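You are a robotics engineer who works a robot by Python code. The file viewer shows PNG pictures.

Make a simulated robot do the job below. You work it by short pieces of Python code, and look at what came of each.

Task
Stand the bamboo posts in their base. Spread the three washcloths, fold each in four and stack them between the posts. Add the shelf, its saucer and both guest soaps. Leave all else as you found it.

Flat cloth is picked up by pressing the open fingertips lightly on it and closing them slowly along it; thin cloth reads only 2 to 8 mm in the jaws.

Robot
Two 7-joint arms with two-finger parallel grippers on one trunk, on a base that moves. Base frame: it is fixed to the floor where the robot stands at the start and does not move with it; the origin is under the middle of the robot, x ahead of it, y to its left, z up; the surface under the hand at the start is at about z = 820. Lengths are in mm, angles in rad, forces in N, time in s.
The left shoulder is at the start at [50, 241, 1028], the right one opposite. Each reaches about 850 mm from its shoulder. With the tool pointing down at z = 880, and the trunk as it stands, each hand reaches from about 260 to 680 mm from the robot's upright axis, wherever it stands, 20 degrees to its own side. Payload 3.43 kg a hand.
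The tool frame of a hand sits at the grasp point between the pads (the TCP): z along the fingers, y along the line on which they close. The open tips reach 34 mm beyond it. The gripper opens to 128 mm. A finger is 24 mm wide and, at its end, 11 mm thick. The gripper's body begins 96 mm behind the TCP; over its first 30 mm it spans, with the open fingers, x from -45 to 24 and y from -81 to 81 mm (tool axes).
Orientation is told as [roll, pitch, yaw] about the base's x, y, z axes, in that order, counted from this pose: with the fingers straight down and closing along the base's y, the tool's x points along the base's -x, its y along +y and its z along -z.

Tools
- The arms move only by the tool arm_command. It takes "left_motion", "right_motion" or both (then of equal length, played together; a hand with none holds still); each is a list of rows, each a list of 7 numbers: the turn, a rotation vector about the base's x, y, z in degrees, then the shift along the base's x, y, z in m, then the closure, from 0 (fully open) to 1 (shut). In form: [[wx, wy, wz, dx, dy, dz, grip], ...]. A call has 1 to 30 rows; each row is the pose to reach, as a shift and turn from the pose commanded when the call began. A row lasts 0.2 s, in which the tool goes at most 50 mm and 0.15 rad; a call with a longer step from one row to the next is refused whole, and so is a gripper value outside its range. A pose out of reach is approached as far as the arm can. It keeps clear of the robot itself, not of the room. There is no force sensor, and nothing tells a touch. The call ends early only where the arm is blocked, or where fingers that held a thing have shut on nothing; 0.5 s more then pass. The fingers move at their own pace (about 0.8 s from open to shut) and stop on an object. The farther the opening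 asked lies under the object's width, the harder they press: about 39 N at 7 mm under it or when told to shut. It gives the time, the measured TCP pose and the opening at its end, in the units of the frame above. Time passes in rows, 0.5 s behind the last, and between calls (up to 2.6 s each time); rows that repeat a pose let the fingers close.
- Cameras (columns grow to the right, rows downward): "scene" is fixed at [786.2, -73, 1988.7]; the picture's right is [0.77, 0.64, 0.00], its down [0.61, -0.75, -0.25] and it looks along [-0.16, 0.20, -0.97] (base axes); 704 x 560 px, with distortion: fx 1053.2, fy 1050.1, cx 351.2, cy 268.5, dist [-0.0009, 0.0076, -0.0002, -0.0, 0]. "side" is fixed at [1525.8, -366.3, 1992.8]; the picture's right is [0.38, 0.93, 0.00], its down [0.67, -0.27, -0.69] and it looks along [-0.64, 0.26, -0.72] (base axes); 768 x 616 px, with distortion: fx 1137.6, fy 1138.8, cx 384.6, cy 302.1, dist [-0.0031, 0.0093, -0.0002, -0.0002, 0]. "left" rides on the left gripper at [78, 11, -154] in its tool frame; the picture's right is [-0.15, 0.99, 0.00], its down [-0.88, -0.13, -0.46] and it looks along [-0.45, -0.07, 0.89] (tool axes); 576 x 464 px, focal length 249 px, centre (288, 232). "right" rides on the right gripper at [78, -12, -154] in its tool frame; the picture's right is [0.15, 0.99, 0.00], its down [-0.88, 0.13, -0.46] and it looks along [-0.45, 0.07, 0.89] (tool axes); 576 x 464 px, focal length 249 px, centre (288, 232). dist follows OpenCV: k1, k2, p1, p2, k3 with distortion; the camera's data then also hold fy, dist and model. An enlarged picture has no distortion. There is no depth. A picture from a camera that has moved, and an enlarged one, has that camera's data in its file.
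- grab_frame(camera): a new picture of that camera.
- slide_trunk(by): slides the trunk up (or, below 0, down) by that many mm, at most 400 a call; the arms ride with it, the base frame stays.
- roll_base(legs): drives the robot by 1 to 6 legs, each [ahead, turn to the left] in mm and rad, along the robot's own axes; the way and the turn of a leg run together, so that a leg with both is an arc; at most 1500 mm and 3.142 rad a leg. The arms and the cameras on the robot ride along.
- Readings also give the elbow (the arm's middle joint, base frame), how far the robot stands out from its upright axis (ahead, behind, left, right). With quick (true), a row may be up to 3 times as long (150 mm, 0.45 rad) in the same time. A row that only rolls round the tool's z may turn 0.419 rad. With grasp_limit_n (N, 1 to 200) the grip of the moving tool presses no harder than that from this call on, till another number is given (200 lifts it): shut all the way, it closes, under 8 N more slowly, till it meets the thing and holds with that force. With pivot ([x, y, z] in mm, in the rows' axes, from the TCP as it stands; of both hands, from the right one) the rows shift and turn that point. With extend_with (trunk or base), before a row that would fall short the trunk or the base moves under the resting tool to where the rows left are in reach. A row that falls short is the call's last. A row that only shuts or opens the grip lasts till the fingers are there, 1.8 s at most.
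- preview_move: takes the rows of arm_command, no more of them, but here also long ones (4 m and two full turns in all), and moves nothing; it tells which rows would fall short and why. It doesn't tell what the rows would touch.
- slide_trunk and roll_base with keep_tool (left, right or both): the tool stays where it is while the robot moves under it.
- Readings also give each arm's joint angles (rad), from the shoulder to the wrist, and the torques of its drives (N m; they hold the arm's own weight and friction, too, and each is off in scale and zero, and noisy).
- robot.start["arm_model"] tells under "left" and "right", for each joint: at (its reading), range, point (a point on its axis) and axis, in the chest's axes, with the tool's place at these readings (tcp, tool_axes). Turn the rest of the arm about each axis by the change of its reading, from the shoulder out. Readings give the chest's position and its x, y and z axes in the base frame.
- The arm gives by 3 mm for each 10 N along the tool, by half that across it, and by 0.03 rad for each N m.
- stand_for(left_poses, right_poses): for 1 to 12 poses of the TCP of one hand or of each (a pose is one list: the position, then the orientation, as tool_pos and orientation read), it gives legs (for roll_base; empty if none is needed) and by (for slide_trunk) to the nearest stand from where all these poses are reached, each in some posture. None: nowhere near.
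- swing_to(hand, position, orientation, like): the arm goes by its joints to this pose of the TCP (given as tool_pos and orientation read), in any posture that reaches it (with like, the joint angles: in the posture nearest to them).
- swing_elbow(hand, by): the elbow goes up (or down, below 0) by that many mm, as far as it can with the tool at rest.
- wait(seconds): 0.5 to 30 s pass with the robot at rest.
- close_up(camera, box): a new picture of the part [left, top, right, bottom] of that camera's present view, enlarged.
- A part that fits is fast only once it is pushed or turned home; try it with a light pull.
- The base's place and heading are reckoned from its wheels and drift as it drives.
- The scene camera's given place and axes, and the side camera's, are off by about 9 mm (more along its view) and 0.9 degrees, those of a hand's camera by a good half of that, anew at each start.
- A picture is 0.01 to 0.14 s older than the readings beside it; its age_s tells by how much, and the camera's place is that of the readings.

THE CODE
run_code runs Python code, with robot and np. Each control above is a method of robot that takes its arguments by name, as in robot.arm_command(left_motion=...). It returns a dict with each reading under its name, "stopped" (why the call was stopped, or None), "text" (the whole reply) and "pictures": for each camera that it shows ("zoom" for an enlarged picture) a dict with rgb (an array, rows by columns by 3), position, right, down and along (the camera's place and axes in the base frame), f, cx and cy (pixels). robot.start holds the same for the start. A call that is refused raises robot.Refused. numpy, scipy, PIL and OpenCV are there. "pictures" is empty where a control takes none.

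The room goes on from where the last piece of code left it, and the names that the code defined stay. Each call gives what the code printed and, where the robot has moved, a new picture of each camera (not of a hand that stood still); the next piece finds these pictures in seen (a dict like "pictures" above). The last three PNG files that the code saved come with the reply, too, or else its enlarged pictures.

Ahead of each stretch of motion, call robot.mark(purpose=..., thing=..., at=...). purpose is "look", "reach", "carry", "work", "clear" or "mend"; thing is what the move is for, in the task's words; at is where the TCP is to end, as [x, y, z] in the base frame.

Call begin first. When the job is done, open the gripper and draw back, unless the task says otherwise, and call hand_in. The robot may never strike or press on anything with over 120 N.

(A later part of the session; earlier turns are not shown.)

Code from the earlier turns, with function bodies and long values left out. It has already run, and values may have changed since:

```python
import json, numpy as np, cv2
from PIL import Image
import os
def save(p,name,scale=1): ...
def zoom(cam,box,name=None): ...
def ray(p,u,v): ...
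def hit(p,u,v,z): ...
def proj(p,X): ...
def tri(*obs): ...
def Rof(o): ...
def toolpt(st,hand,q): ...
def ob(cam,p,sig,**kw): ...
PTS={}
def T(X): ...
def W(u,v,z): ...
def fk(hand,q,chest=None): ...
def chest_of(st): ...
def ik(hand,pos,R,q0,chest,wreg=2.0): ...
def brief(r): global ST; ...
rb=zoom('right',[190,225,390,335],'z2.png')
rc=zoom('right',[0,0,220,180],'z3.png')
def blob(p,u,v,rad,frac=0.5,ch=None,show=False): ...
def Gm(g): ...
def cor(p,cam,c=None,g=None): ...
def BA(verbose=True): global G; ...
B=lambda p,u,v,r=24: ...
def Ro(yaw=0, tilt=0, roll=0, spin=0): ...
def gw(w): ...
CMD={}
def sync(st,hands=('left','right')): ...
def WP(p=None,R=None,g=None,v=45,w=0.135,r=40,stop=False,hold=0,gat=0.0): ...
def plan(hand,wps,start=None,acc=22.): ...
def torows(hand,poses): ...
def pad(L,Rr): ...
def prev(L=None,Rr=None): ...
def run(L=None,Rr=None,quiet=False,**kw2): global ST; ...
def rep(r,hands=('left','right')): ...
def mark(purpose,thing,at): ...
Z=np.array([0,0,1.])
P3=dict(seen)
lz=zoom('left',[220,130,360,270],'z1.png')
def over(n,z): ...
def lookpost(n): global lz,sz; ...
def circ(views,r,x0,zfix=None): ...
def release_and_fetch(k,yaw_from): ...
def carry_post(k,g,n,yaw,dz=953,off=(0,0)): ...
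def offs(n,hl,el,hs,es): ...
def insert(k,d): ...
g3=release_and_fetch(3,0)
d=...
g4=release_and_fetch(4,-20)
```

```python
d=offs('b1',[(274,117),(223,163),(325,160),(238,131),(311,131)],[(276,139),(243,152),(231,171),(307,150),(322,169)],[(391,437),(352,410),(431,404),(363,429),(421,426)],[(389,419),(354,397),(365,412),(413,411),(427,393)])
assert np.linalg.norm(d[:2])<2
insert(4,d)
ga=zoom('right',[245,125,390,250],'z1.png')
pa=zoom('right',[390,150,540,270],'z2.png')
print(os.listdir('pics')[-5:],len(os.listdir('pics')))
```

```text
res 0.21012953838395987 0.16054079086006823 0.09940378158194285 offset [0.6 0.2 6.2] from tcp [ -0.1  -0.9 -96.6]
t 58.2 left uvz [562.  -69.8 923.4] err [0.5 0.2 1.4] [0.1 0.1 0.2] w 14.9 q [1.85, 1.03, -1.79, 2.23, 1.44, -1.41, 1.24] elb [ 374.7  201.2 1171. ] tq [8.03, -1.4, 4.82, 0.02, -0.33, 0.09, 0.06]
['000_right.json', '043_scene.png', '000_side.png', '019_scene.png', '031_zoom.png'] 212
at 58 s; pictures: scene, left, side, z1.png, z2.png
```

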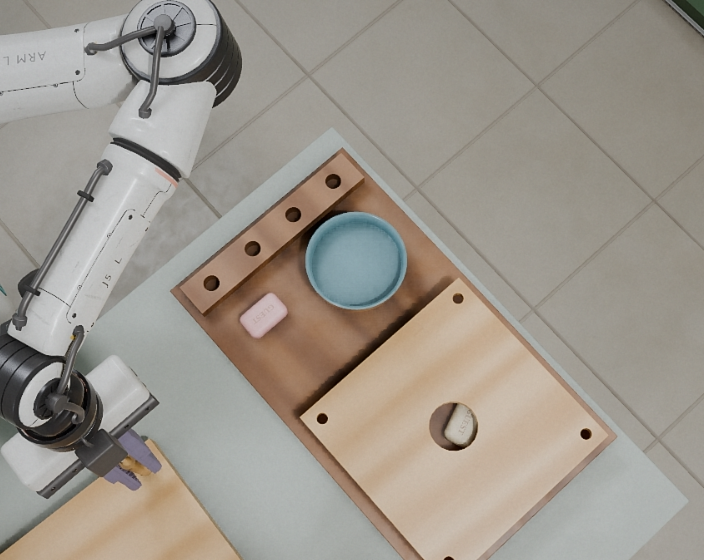

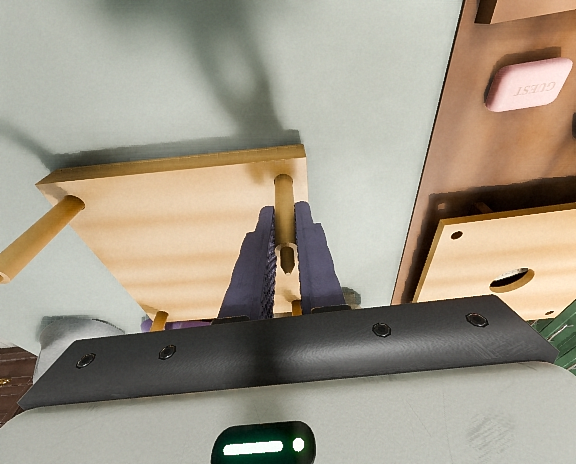

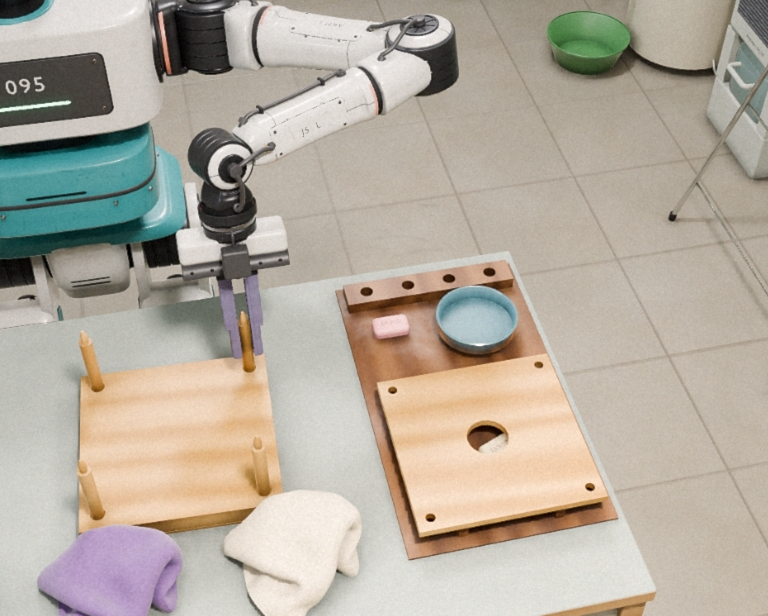

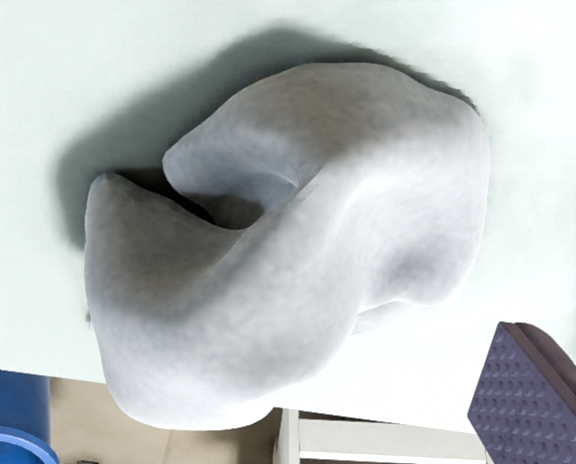

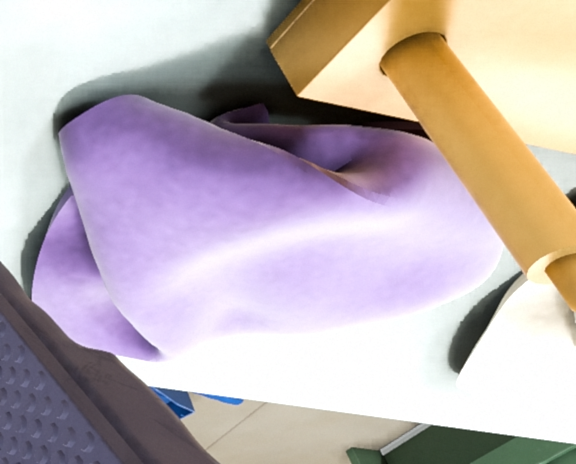

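```python
import glob
fs=sorted(glob.glob('pics/*_left.png')); print(fs)
def loadpic(f):
    j=json.load(open(f.replace('.png','.json'))); p=dict(j); p['rgb']=np.array(Image.open(f).convert('RGB')); return p
print(json.load(open(fs[-1].replace('.png','.json'))))
for f in fs:
    j=json.load(open(f.replace('.png','.json'))); print(f,T(j['position']))
```

```text
['pics/000_left.png', 'pics/001_left.png', 'pics/019_left.png', 'pics/022_left.png', 'pics/025_left.png', 'pics/030_left.png', 'pics/039_left.png', 'pics/043_left.png', 'pics/048_left.png', 'pics/052_left.png', 'pics/056_left.png', 'pics/060_left.png', 'pics/067_left.png', 'pics/074_left.png', 'pics/081_left.png', 'pics/085_left.png']
{'position': [431.9, -129.1, 1051.4], 'right': [0.2937, 0.9551, 0.0399], 'down': [0.7041, -0.2444, 0.6667], 'along': [0.6465, -0.1677, -0.7443], 'f': 248.9, 'cx': 288.0, 'cy': 232.0, 'age_s': 0.042}
pics/000_left.png [ 270.5  267.7 1131.6]
pics/001_left.png [ 270.5  267.7 1131.6]
pics/019_left.png [ 270.5  267.7 1131.6]
pics/022_left.png [ 270.5  267.7 1131.6]
pics/025_left.png [ 266.3 -271.9 1231.9]
pics/030_left.png [ 458.   -74.9 1231.6]
pics/039_left.png [ 458.   -74.9 1231.6]
pics/043_left.png [ 336.5  123.5 1099.7]
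pics/048_left.png [ 334.7  122.  1049.8]
pics/052_left.png [ 643.1 -225.1 1084.4]
pics/056_left.png [ 644.4 -223.5 1075.7]
pics/060_left.png [ 644.  -223.8 1051.4]
pics/067_left.png [ 641.9  -67.2 1078.6]
pics/074_left.png [ 446.7 -215.9 1079.1]
pics/081_left.png [ 446.5  -58.4 1079.7]
pics/085_left.png [ 446.9  -58.7 1051.4]
at 58 s; pictures: none, as the robot has not moved
```

```python
def crop(p,box,k): 
    return np.array(Image.fromarray(p['rgb'][box[1]:box[3],box[0]:box[2]]).resize(((box[2]-box[0])*k,(box[3]-box[1])*k),Image.BICUBIC))
p52=loadpic('pics/052_left.png'); p67=loadpic('pics/067_left.png')
save(crop(p52,[130,140,420,340],4),'z1.png')
save(crop(p67,[0,150,400,330],3),'z2.png')
save(crop(p52,[400,40,576,230],5),'z3.png')
Gc=cor(ga,'right')
for n,uv,z in [('tipA',(100,178),835),('tipB',(165,160),835),('near',(360,65),830),('left',(485,130),830),('farleft',(430,305),830),('far',(170,425),870),('ridge',(280,270),880),('edge',(370,325),821)]: print(n,T(hit(Gc,*uv,z)))
Rb=cor(rb,'right')
print('A',T(tri((Gc,103,176),(Rb,46,221))[0]),'B',T(tri((Gc,164,160),(Rb,76,212))[0]),'crotch',T(tri((Gc,243,230),(Rb,103,241))[0]))
Rc=cor(P3['right'],'right')
print('table corner',T(hit(Rc,226,211,819)),T(hit(Rc,207,0,819)),T(hit(Rc,570,268,819)))
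Rc=cor(rc,'right'); print(T(hit(Rc,381,0,819)),T(hit(Rc,425,460,819)))
p74=cor(loadpic('pics/074_left.png'),'left')
print('iron tip',[ (T(x[0]),x[1]) for x in [tri((Rc,232,312),(p74,27,308))]], 'rest corner',[ (T(x[0]),x[1]) for x in [tri((Rc,248,405),(p74,58,311))]])
```

```text
tipA [ 826.2 -549.6  835. ]
tipB [ 813.3 -526.4  835. ]
near [ 765.8 -466.5  830. ]
left [ 782.6 -415.8  830. ]
farleft [ 871.2 -403.6  830. ]
far [ 928.9 -506.4  870. ]
ridge [ 817.  -482.4  880. ]
edge [ 897.9 -421.2  821. ]
A [ 836.5 -549.2  820.9] B [ 821.8 -526.5  824.8] crotch [ 807.4 -497.3  872.2]
table corner [ 937.5 -615.7  819. ] [ 657.6 -617.6  819. ] [962.9  87.3 819. ]
[ 397.8 -618.   819. ] [ 635.2 -617.3  819. ]
iron tip [(array([ 553.7, -690.4,  866.8]), [3.3, 3.3])] rest corner [(array([ 602.7, -710.5,  843.5]), [4.0, 4.0])]
at 58 s; pictures: z1.png, z2.png, z3.png
```

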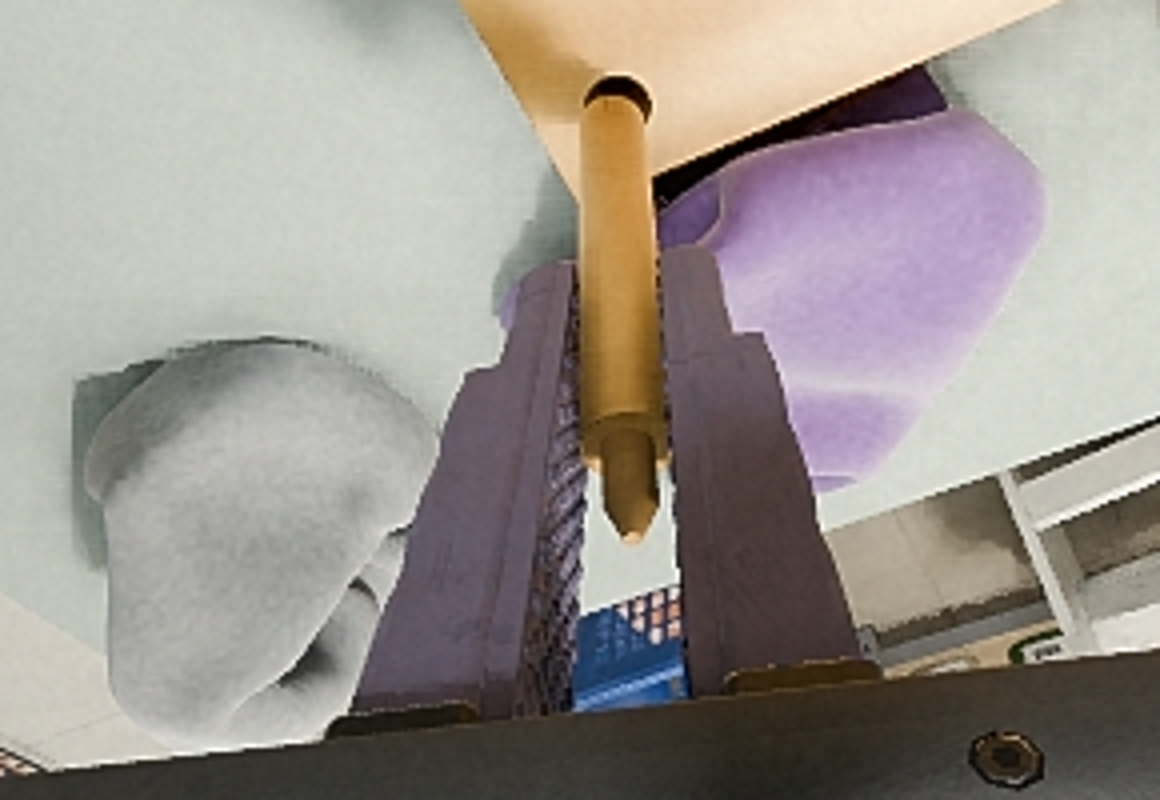

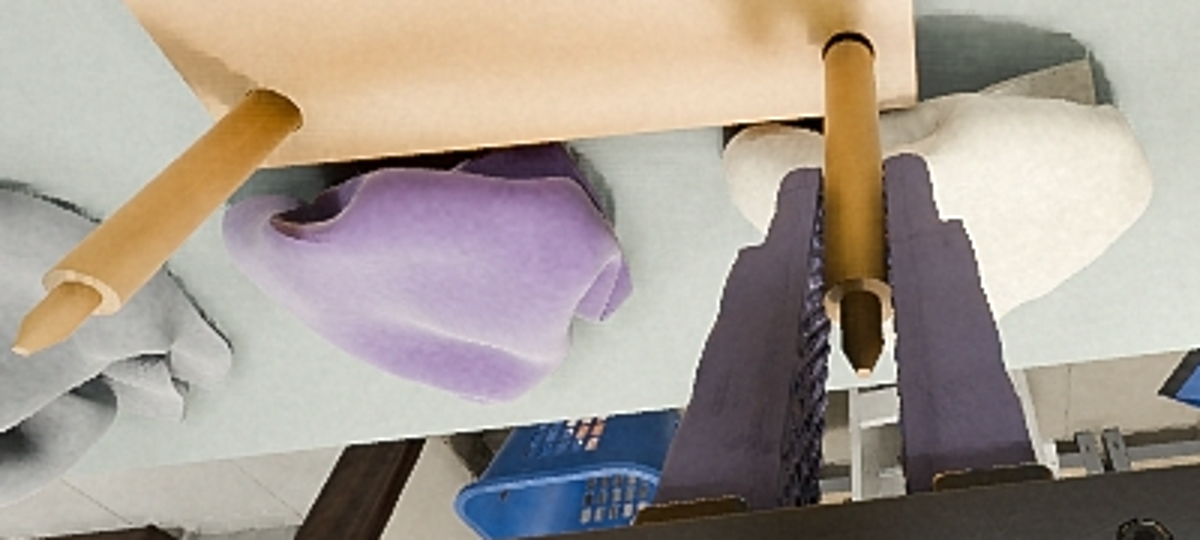

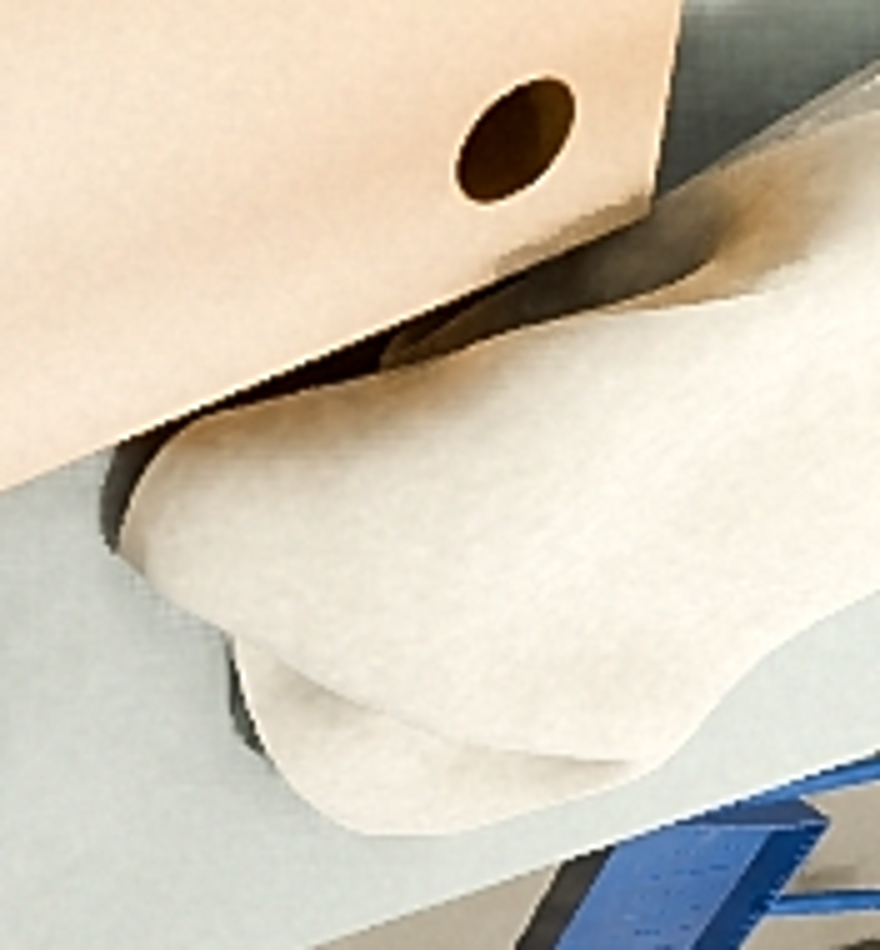

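```python
def chk(hand,poses,q0=None,step=2):
    q=np.array(ST[hand+'_joint angles']) if q0 is None else q0; ch=chest_of(ST); worst=0
    for p,R,g in list(poses[::step])+[poses[-1]]:
        q,e=ik(hand,p,R,q,ch); worst=max(worst,e)
    print(hand,'ik worst',round(worst,1),'q',q.round(2).tolist(),'elbow',T(fk(hand,q,ch)[2][3])); return q
p=CMD['left'][0].copy()
A=plan('left',[WP(p+Z*3,g=gw(44),hold=2),WP(p+W(-15,0,85),v=35,r=35),WP(W(560,40,1120),Ro(-80,85),gw(70))])
Rg=Ro(-35,30); tipg=W(838,-486,850); gg=tipg-Rg[:,2]*34
Bq=plan('right',[WP(hold=6),WP(gg-Rg[:,2]*75,Rg,gw(80),v=25,w=.08)])
chk('left',A);chk('right',Bq);prev(A,Bq)
mark('clear','bamboo post 4',A[-1][0])
run(A[:8],quiet=True)
mark('reach','grey washcloth',Bq[-1][0])
run(A[8:],Bq[6:])
ga2=zoom('right',[190,100,400,280],'z1.png')
```

```text
left ik worst 18.2 q [2.76, 1.74, -2.55, 1.68, 2.84, -1.36, -1.32] elbow [ 203.8  257.  1082.2]
right ik worst 0.0 q [1.82, 0.25, -1.93, 1.19, -1.76, 1.36, -1.58] elbow [ 486.  -596.5 1195.4]
20 rows: left hand would fall short: row 19, 20 (row 19: joint 3, 5 at its end (1 is at the shoulder); short by 3.0 mm and 0.035 rad; another posture of the arm reaches the last pose; with extend_with the robot looks for a place from which the rows are in reach)
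t 65.1 left uvz [ 559.5   40.6 1119.7] err [-0.5  0.6 -0.3] [-0.  -0.1 -0.1] w 70.0 q [0.44, 0.82, 0.44, 1.6, 2.24, -1.76, -0.83] elb [306.2 180.  949. ] tq [7.63, 9.17, 3.34, 3.8, 0.72, 0.62, 0.06]
t 65.1 right uvz [ 792.9 -454.7  944.6] err [-0.5  0.1  0.2] [ 0.2 -0.2  0.1] w 79.8 q [1.82, 0.26, -1.93, 1.2, -1.77, 1.36, -1.58] elb [ 486.4 -598.2 1195. ] tq [17.48, 1.59, 5.55, -1.63, -0.53, 0.02, -0.06]
at 65 s; pictures: scene, right, left, side, z1.png
```

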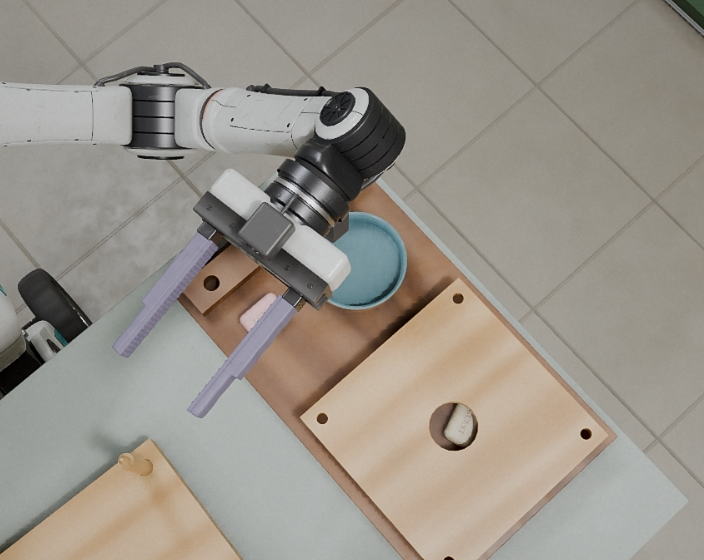

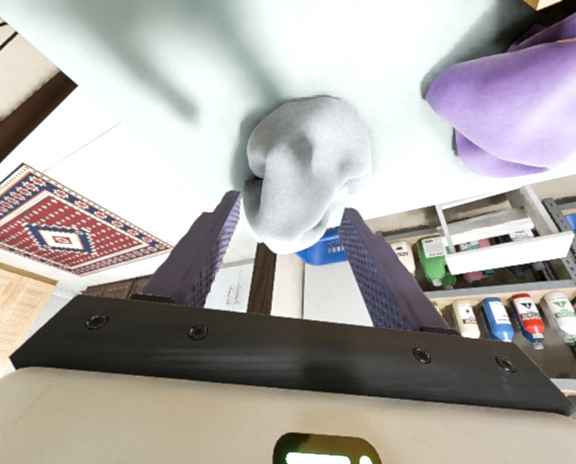

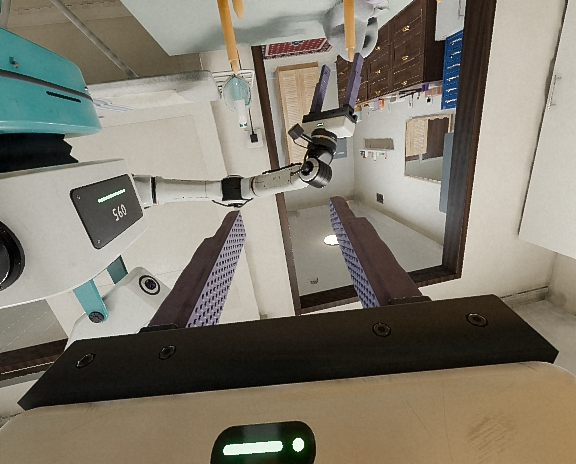

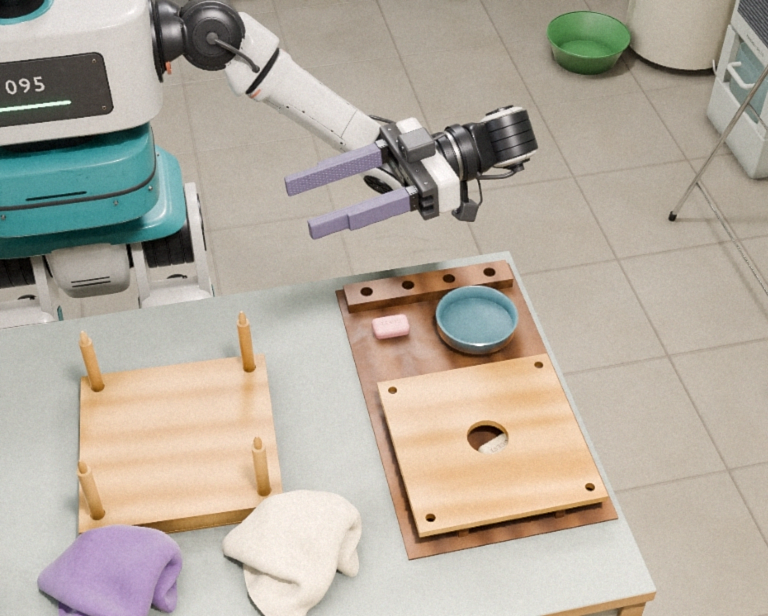

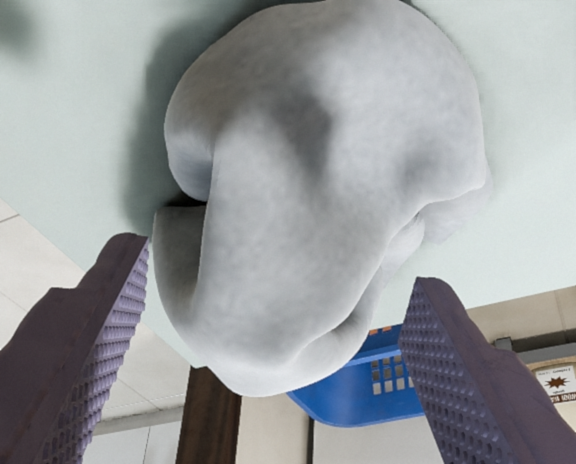

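```python
lz=zoom('left',[300,0,400,90],'z1.png')
Lc=cor(lz,'left'); Rc=cor(ga2,'right')
def draw(p,cam,pts,name,col=(255,0,0),k=1):
    c=cor(p,cam); im=np.ascontiguousarray(p['rgb'].astype(np.uint8))
    if k!=1: im=cv2.resize(im,None,fx=k,fy=k,interpolation=cv2.INTER_CUBIC)
    for i,X in enumerate(pts):
        q=proj(c,X)*k; cv2.circle(im,(int(q[0]),int(q[1])),3,col,-1); cv2.putText(im,str(i),(int(q[0])+4,int(q[1])-3),0,0.45,col,1)
    save(im,name)
pts=[tipg+Z*z for z in (0,15,30,45)]
draw(lz,'left',pts,'z1.png'); draw(ga2,'right',pts+[tipg+Rg[:,1]*40,tipg-Rg[:,1]*40],'z2.png')
```

```text
at 65 s; pictures: z1.png, z2.png
```

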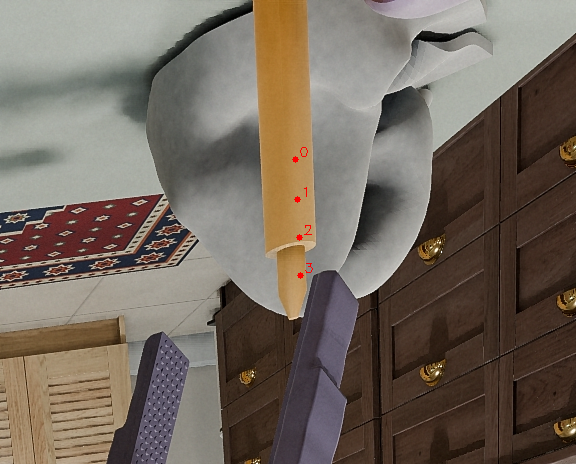

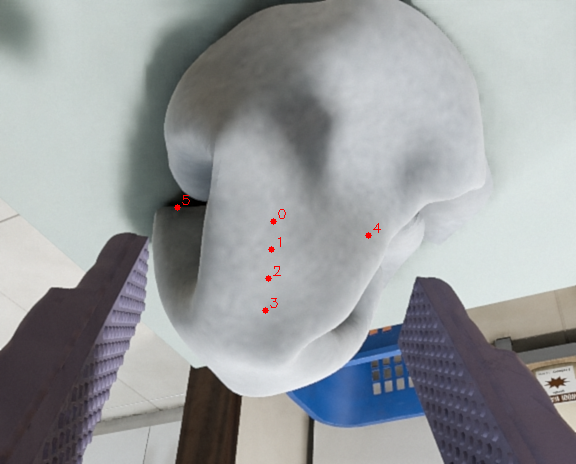

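```python
tipg=W(838,-486,860); gg=tipg-Rg[:,2]*34
mark('reach','grey washcloth',gg)
r=run(None,plan('right',[WP(gg,v=22,stop=True),WP(g=1.0)]),grasp_limit_n=25)
mark('carry','grey washcloth',W(720,-450,1210))
Bq=plan('right',[WP(gg+W(-15,5,120),v=30,r=60),WP(W(720,-450,1210),Ro(0,45),v=35,w=.08)])
pv=prev(None,Bq)
if 'every row' in pv['text']: r=run(None,Bq)
```

```text
t 69.4 right uvz [ 824.1 -475.9  889.8] err [-0.   0.4  0.4] [0.1 0.2 0.2] w 9.0 q [1.7, 0.22, -1.96, 1.01, -1.8, 1.25, -1.67] elb [ 494.7 -586.7 1158. ] tq [18.15, 0.5, 4.67, -2.0, -0.56, 0.07, 0.0]
14 rows: every row is in reach
t 72.9 right uvz [ 719.8 -449.8 1210. ] err [-0.2  0.2  0. ] [ 0.1  0.1 -0. ] w 8.6 q [2.26, 0.59, -1.69, 1.62, -1.65, 1.4, -2.11] elb [ 395.3 -692.9 1296. ] tq [12.56, -0.11, 6.23, -3.01, -0.69, -0.53, -0.2]
at 73 s; pictures: scene, right, side
```

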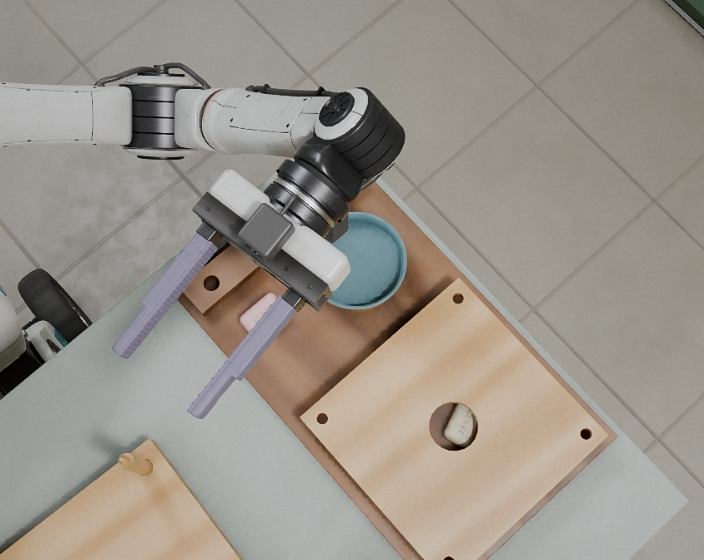

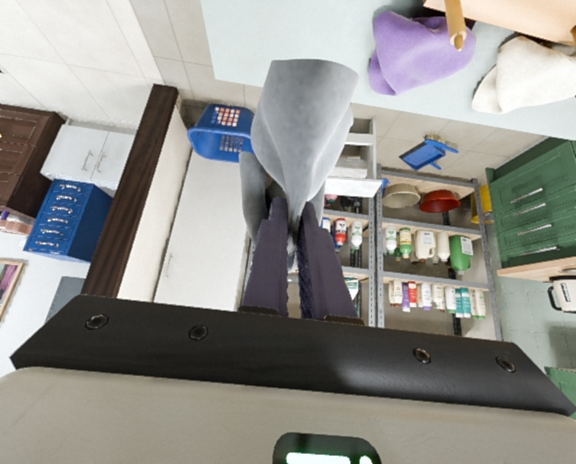

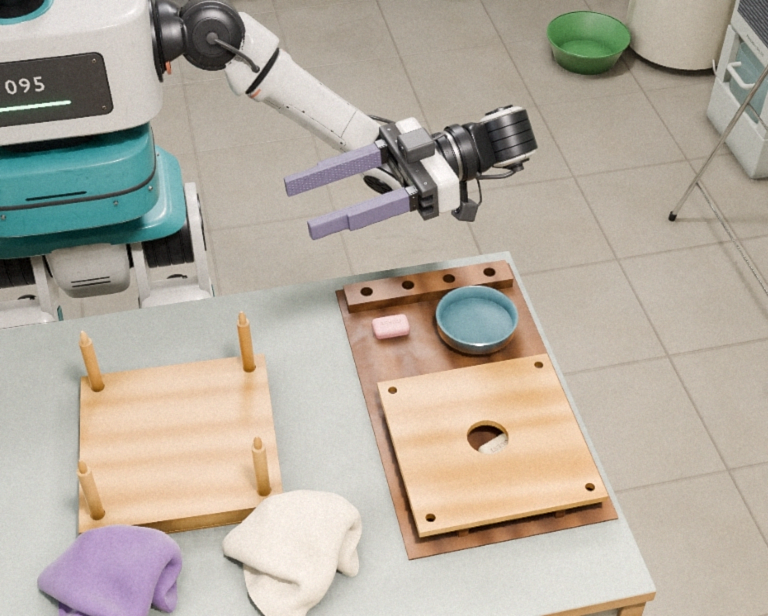

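```python
def grab(cam): return robot.grab_frame(camera=cam)['pictures'][cam]
def flip(p): return p['rgb'][::-1,::-1]
l0=grab('left'); save(l0,'z1.png',1.5)
Lc=cor(l0,'left'); c=proj(Lc,CMD['right'][0]-Z*110); print(c)
lz=zoom('left',[int(c[0]-100),int(c[1]-90),int(c[0]+110),int(c[1]+80)],'z2.png')
for dz in (0,100,200,300): print(dz,proj(cor(lz,'left'),CMD['right'][0]-Z*dz))
rz=zoom('right',[200,40,400,260],'z3.png')
```

```text
[317.5 149.6]
0 [286.6 362.8]
100 [276.7 258.5]
200 [265.5 141.7]
300 [253.   10.2]
at 75 s; pictures: z1.png, z2.png, z3.png
```

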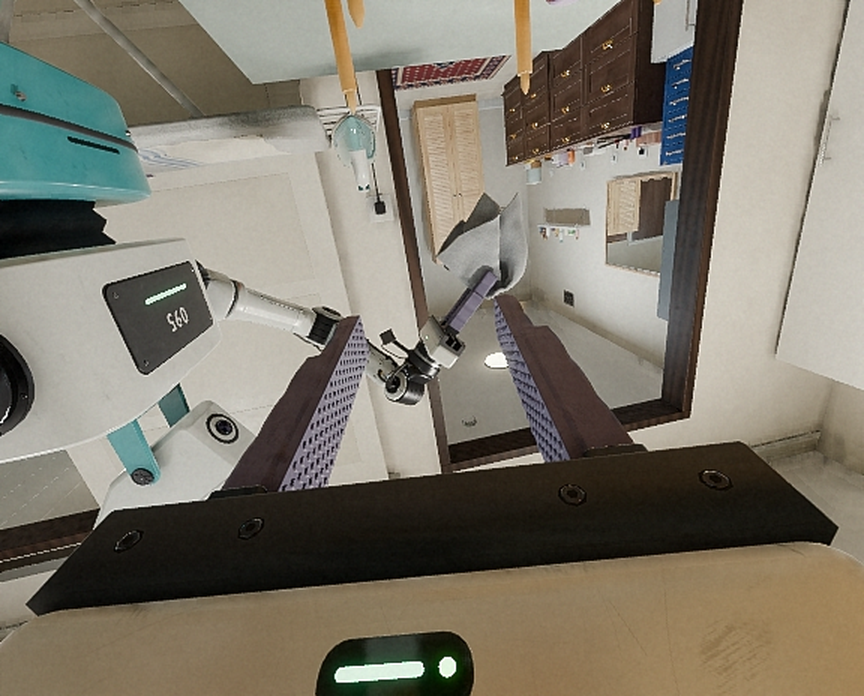

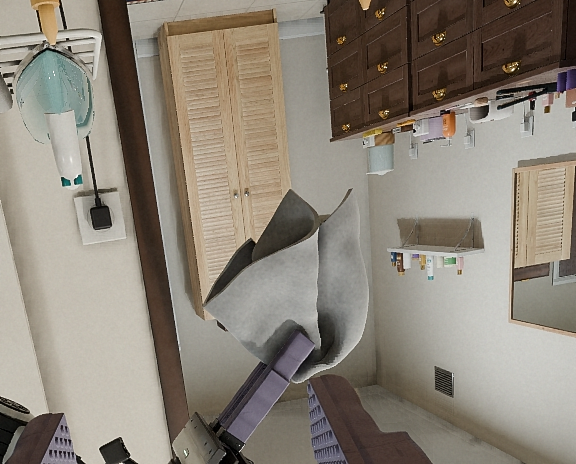

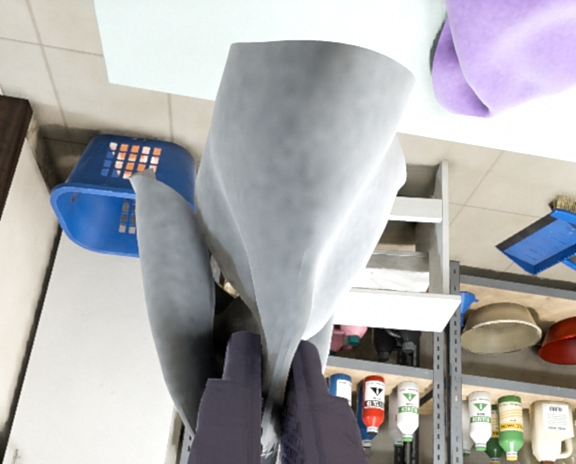

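```python
def go(L=None,Rr=None,**kw):
    pv=prev(L,Rr)
    assert 'every row' in pv['text'], 'preview'
    return run(L,Rr,**kw)
def zat(cam,X,half,name=None,aspect=1.24):
    p=grab(cam); c=cor(p,cam); q=proj(c,X); d=(np.asarray(X)-c['position'])@c['along']; h=half*c['f']/d
    H_,W_=p['rgb'].shape[:2]; w=min(2*h*aspect,W_); hh=min(2*h,H_)
    x0=np.clip(q[0]-w/2,0,W_-w); y0=np.clip(q[1]-hh/2,0,H_-hh)
    return zoom(cam,[int(x0),int(y0),int(x0+w),int(y0+hh)],name)
t=W(570,-215,1270)
mark('carry','grey washcloth',t)
go(None,plan('right',[WP(t,Ro(20,40),v=35,w=.08)]))
X=t-Z*90+W(20,5,0)
sz=zat('side',X,130,'z1.png'); lz=zat('left',X,130,'z2.png'); rz=zoom('right',[170,30,430,260],'z3.png')
```

```text
10 rows: every row is in reach
t 77.5 right uvz [ 569.9 -214.6 1269.9] err [-0.1  0.4 -0.1] [-0.1 -0.   0.1] w 8.6 q [2.43, 0.12, -1.45, 1.46, -1.35, 1.5, -2.06] elb [ 391.8 -551.7 1363. ] tq [9.87, 4.86, 4.73, -3.92, -0.77, -0.53, -0.13]
at 79 s; pictures: scene, right, side, z1.png, z2.png, z3.png
```

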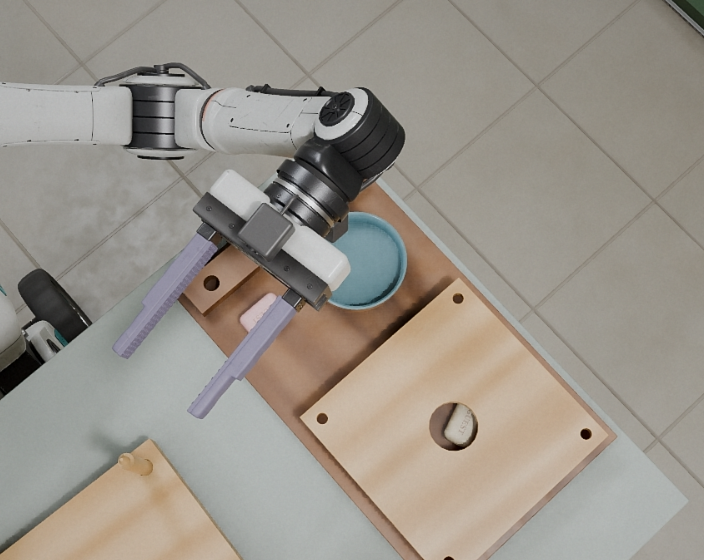

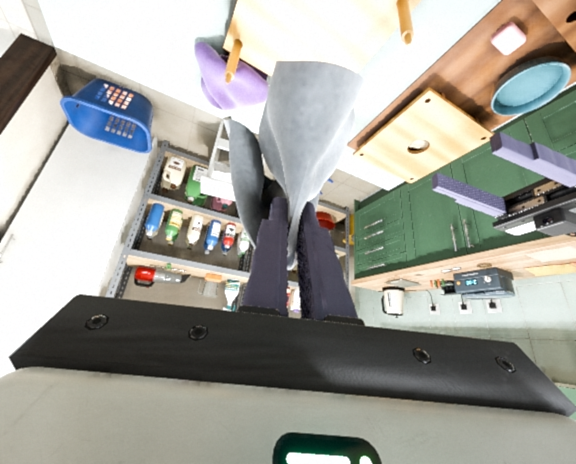

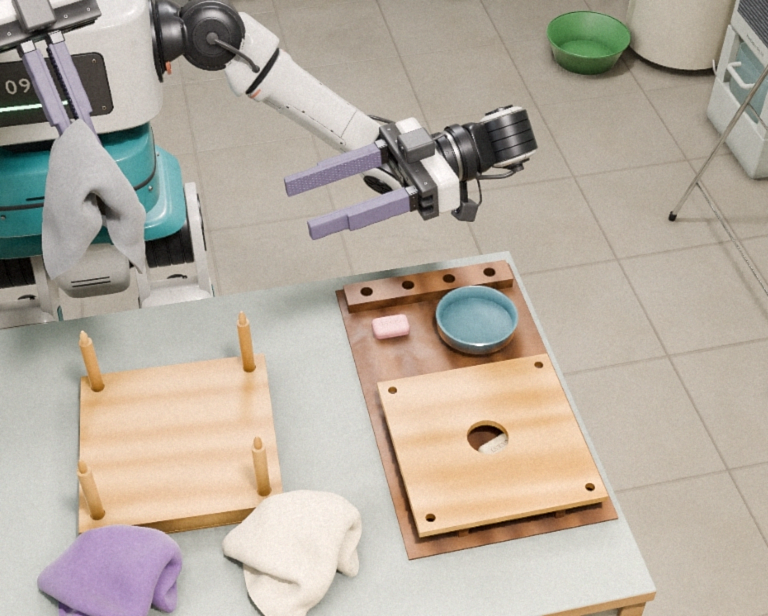

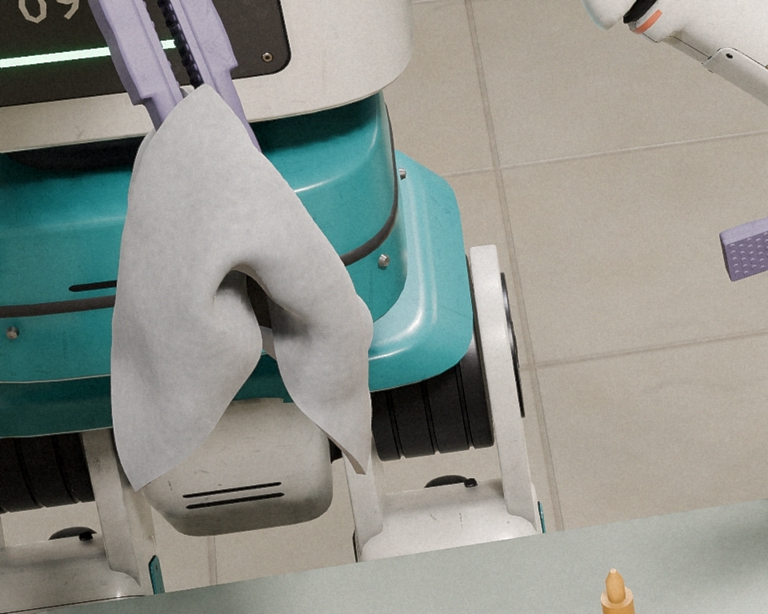

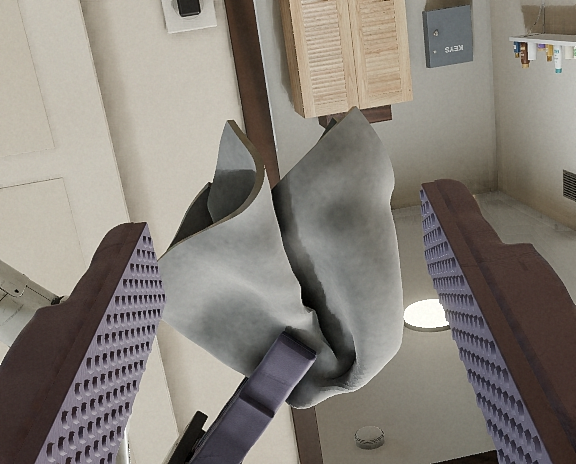

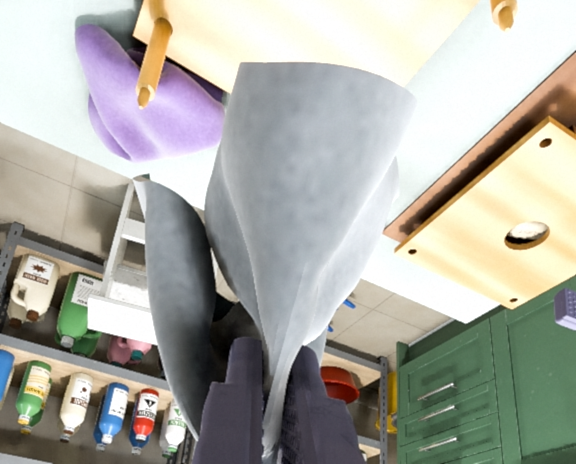

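```python
def curve3d(c1,poly1,c2,poly2,n=400):
    P=np.array(poly2,float); s=np.r_[0,np.cumsum(np.linalg.norm(np.diff(P,axis=0),axis=1))]; ss=np.linspace(0,s[-1],n)
    Q=np.stack([np.interp(ss,s,P[:,0]),np.interp(ss,s,P[:,1])],1); out=[]
    for uv in poly1:
        best=min((tri((c1,*uv),(c2,*q)) for q in Q[::2]),key=lambda x:x[1][0]); out.append(best[0]); print('  ',uv,T(best[0]),best[1])
    return np.array(out)
Dc,Lc,Rc=cor(sz,'side'),cor(lz,'left'),cor(rz,'right')
Bc=tri((Dc,362,473),(Lc,355,107)); print('B',T(Bc[0]),Bc[1])
Ac=tri((Dc,137,490),(Rc,135,178)); print('A',T(Ac[0]),Ac[1],proj(Lc,Ac[0]))
e1=curve3d(Dc,[(335,443),(310,418),(285,390)],Lc,[(355,107),(370,124),(385,145),(393,170),(394,187),(390,205)])
e2=curve3d(Dc,[(370,440),(371,410),(368,370),(372,330)],Lc,[(355,107),(338,124),(320,145),(295,168),(275,188),(288,230),(305,275)])
for uv in [(230,120),(210,183)]:
    o,d=ray(Lc,*uv); print(uv,[T(o+d*s) for s in (350,400,450)])
```

```text
B [ 627.6 -175.4 1111.3] [0.6, 0.6]
A [ 640.  -269.1 1132. ] [2.1, 2.1] [343.4 119.2]
   (335, 443) [ 644.7 -182.4 1146.4] [0.0, 0.0]
   (310, 418) [ 645.4 -190.1 1163.1] [0.0, 0.0]
   (285, 390) [ 643.2 -198.1 1173.5] [3.8, 3.8]
   (370, 440) [ 616.  -170.  1118.2] [0.1, 0.1]
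   (371, 410) [ 605.4 -167.6 1126.1] [0.1, 0.1]
   (368, 370) [ 590.2 -166.3 1135.8] [0.0, 0.0]
   (372, 330) [ 582.1 -161.6 1151.3] [0.0, 0.0]
(230, 120) [array([ 563.9, -148.1, 1104. ]), array([ 566.8, -197.6, 1110.9]), array([ 569.7, -247. , 1117.9])]
(210, 183) [array([ 550. , -144.1, 1129.5]), array([ 550.8, -193. , 1140.1]), array([ 551.7, -241.8, 1150.7])]
at 79 s; pictures: none, as the robot has not moved
```

```python
def unit(v): v=np.asarray(v,float); return v/np.linalg.norm(v)
def Rv(f,x):
    f=unit(f); x=unit(np.asarray(x,float)-f*(f@x)); return np.stack([x,np.cross(f,x),f],1)
POSTS=[PTS[n][:2] for n in ['b1','b2','b3','b4']]
def handpts(hand,p,R,g):
    w=128*(1-g)/2; cy=11 if hand=='left' else -12
    pts=[[x,s*(w+t),z] for x in(-12,12) for s in(-1,1) for t,z in((0,34),(11,34),(0,0),(16,-10),(18,-50),(20,-96))]
    pts+=[[x,y,z] for x in(-24,0,24) for y in np.linspace(-max(70,w+20),max(70,w+20),7) for z in(-96,-126,-155)]
    pts+=[[-48,y,z] for y in(-18,18) for z in(-96,-135)]
    pts+=[[78+dx,cy+dy,-154+dz] for dx in(-16,16) for dy in(-20,20) for dz in(-22,8)]
    pts+=[[45*np.cos(a),45*np.sin(a),z] for a in np.arange(8)*np.pi/4 for z in(-180,-236,-275)]
    return p+np.array(pts)@R.T
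def clear(hand,poses):
    dp=1e9;zt=1e9
    for p,R,g in poses:
        X=handpts(hand,p,R,g); zt=min(zt,X[24:,2].min())
        for c in POSTS:
            dr=np.maximum(np.linalg.norm(X[:,:2]-c,axis=1)-8,0); dz=np.maximum(X[:,2]-957,0); dp=min(dp,np.hypot(dr,dz).min())
    print(hand,'post clearance',round(dp),'lowest body z',round(zt))
p0,Rr0,_=CMD['right']; t=W(590,-240,1350); Rt=Ro(0,40)
dR=Rt@Rr0.T; Bp=t+dR@(Bc[0]-p0); print(T(Bp))
RL=Ro(-41,128); f=RL[:,2]
pre=Bp+Z*15-f*(34+55)
A=plan('left',[WP(pre,RL,gw(60),v=30)]); Bq=plan('right',[WP(t,Rt,v=20,w=.05)])
chk('left',A);chk('right',Bq);clear('left',A)
mark('reach','grey washcloth corner',pre)
go(A,Bq)
sz=zat('side',Bp+Z*30,110,'z1.png'); lz=zat('left',Bp+Z*30,85,'z2.png')
print(proj(cor(sz,'side'),Bp),proj(cor(lz,'left'),Bp))
```

```text
[ 657.7 -222.5 1191.3]
left ik worst 0.0 q [0.04, -0.19, 0.1, 2.28, 1.57, -0.73, -1.19] elbow [ 231.1 -106.3  823.8]
right ik worst 0.0 q [2.57, -0.08, -1.52, 0.98, -1.33, 1.75, -2.06] elbow [ 356.5 -490.8 1386.5]
left post clearance 15 lowest body z 947
9 rows: every row is in reach
t 81.2 left uvz [ 604.3 -176.5 1151.7] err [-0.4 -0.1  0.2] [-0.1  0.1  0.2] w 59.9 q [0.03, -0.03, 0.01, 2.28, 1.64, -0.56, -1.19] elb [228.4 -59.4 819. ] tq [5.56, -1.19, 0.0, 5.7, 0.4, 0.28, -0.03]
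t 81.2 right uvz [ 589.1 -240.5 1349.7] err [-0.9 -0.5 -0.3] [ 0.1 -0.2  0.2] w 8.6 q [2.57, -0.07, -1.51, 1.0, -1.34, 1.75, -2.05] elb [ 357.1 -493.4 1387. ] tq [9.89, 6.95, 3.17, -3.74, -0.8, -0.37, 0.1]
[241.  369.8] [278.6 184.6]
at 83 s; pictures: scene, right, left, side, z1.png, z2.png
```

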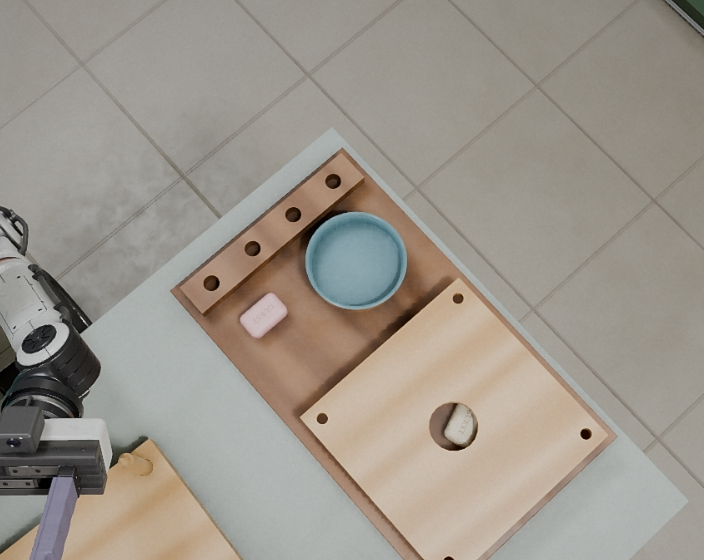

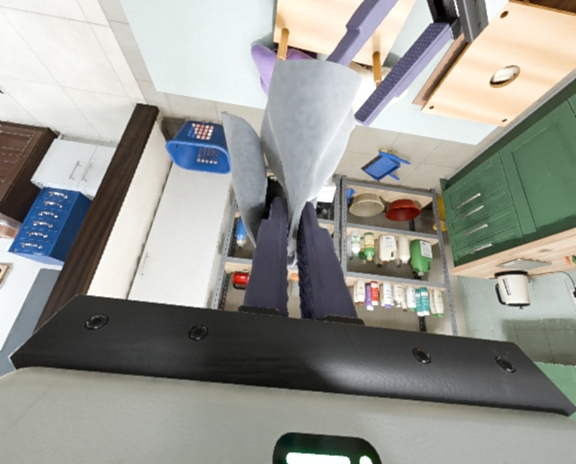

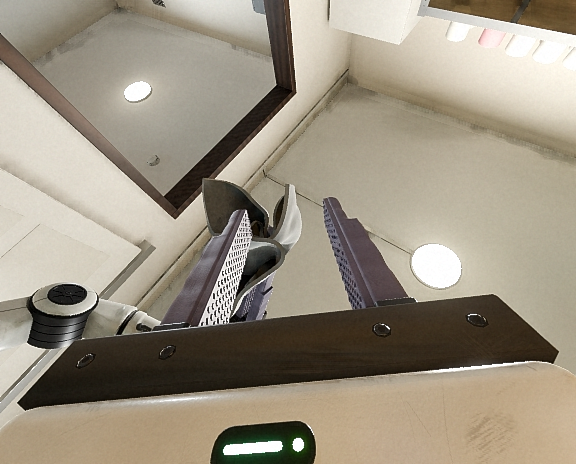

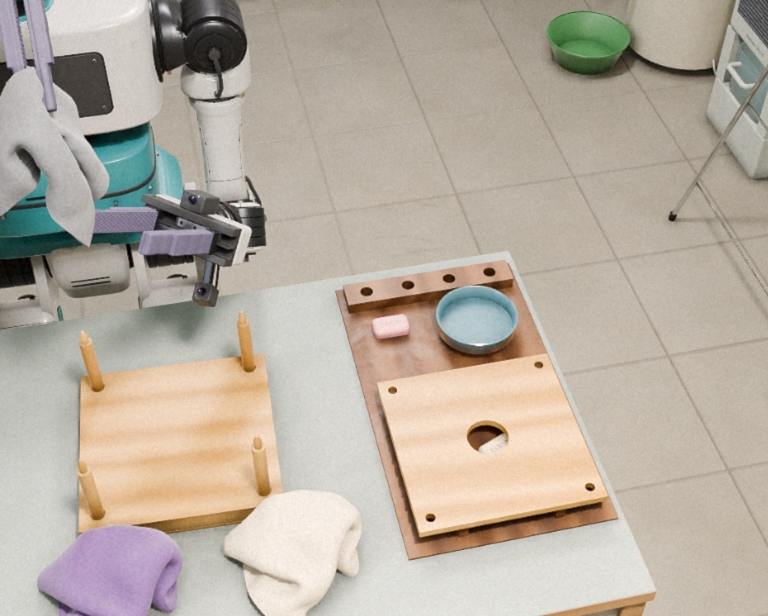

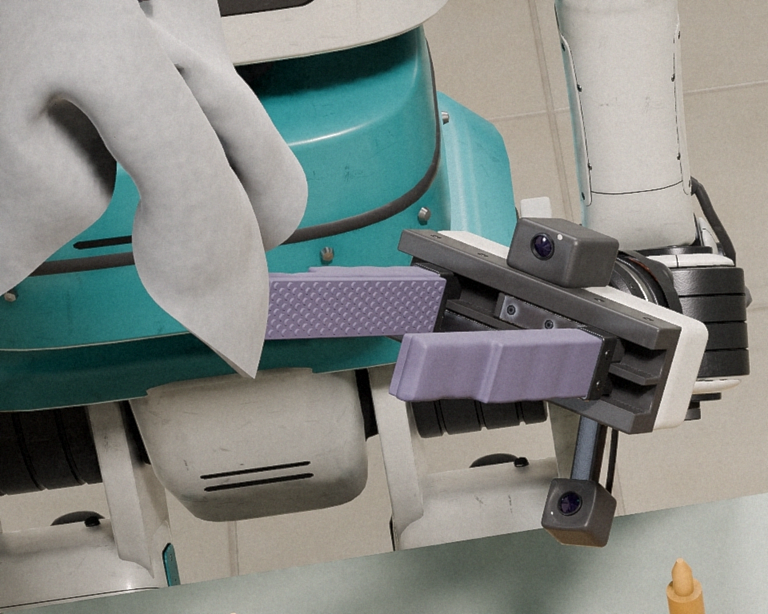

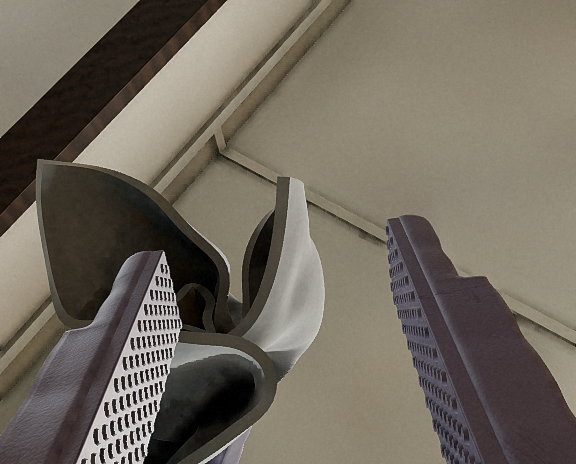

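```python
Dc,Lc=cor(sz,'side'),cor(lz,'left')
Bc=tri((Dc,254,379),(Lc,286,179)); print('B',T(Bc[0]),Bc[1])
e2=curve3d(Dc,[(264,340),(268,300),(266,260)],Lc,[(286,179),(285,210),(279,250),(268,285),(250,320)])
e1=curve3d(Dc,[(215,350),(175,315)],Lc,[(289,178),(303,181),(310,235),(322,270)])
tl=lambda X,h='left':CMD[h][1].T@(X-CMD[h][0])
print('tool coords',tl(Bc[0]),[tl(x) for x in e2],[tl(x) for x in e1])
```

```text
B [ 657.8 -218.9 1186. ] [0.1, 0.1]
   (264, 340) [ 646.6 -213.3 1194.2] [0.0, 0.0]
   (268, 300) [ 634.4 -209.8 1202.4] [0.0, 0.0]
   (266, 260) [ 620.2 -208.7 1209.4] [0.0, 0.0]
   (215, 350) [ 674.8 -227.2 1217.7] [0.0, 0.0]
   (175, 315) [ 684.3 -236.  1244.4] [0.0, 0.0]
tool coords [14.6  2.9 74.7] [array([ 0.7, -0.3, 70.2]), array([-12.9,  -5.7,  66.2]), array([-25.5, -14.1,  61.5])] [array([  0.9,   7.7, 108.7]), array([-12.2,   7.3, 135.2])]
at 83 s; pictures: none, as the robot has not moved
```

```python
p,R,_=CMD['left']; t=p+R@np.array([4,2,67.])
mark('reach','grey washcloth corner',t)
run(plan('left',[WP(t,v=22,stop=True),WP(g=1.0)]),grasp_limit_n=25)
sz=zat('side',t+Z*30,110,'z1.png'); lz=zoom('left',[200,140,370,290],'z2.png')
```

```text
t 86.6 left uvz [ 648.2 -211.  1190. ] err [0.4 0.2 0.4] [-0.   0.1  0.1] w 2.9 q [0.25, -0.06, -0.09, 2.16, 1.37, -0.49, -0.98] elb [294.2 -72.1 833. ] tq [7.89, -1.94, -0.01, 5.17, 0.32, 0.38, 0.0]
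at 87 s; pictures: scene, left, side, z1.png, z2.png
```

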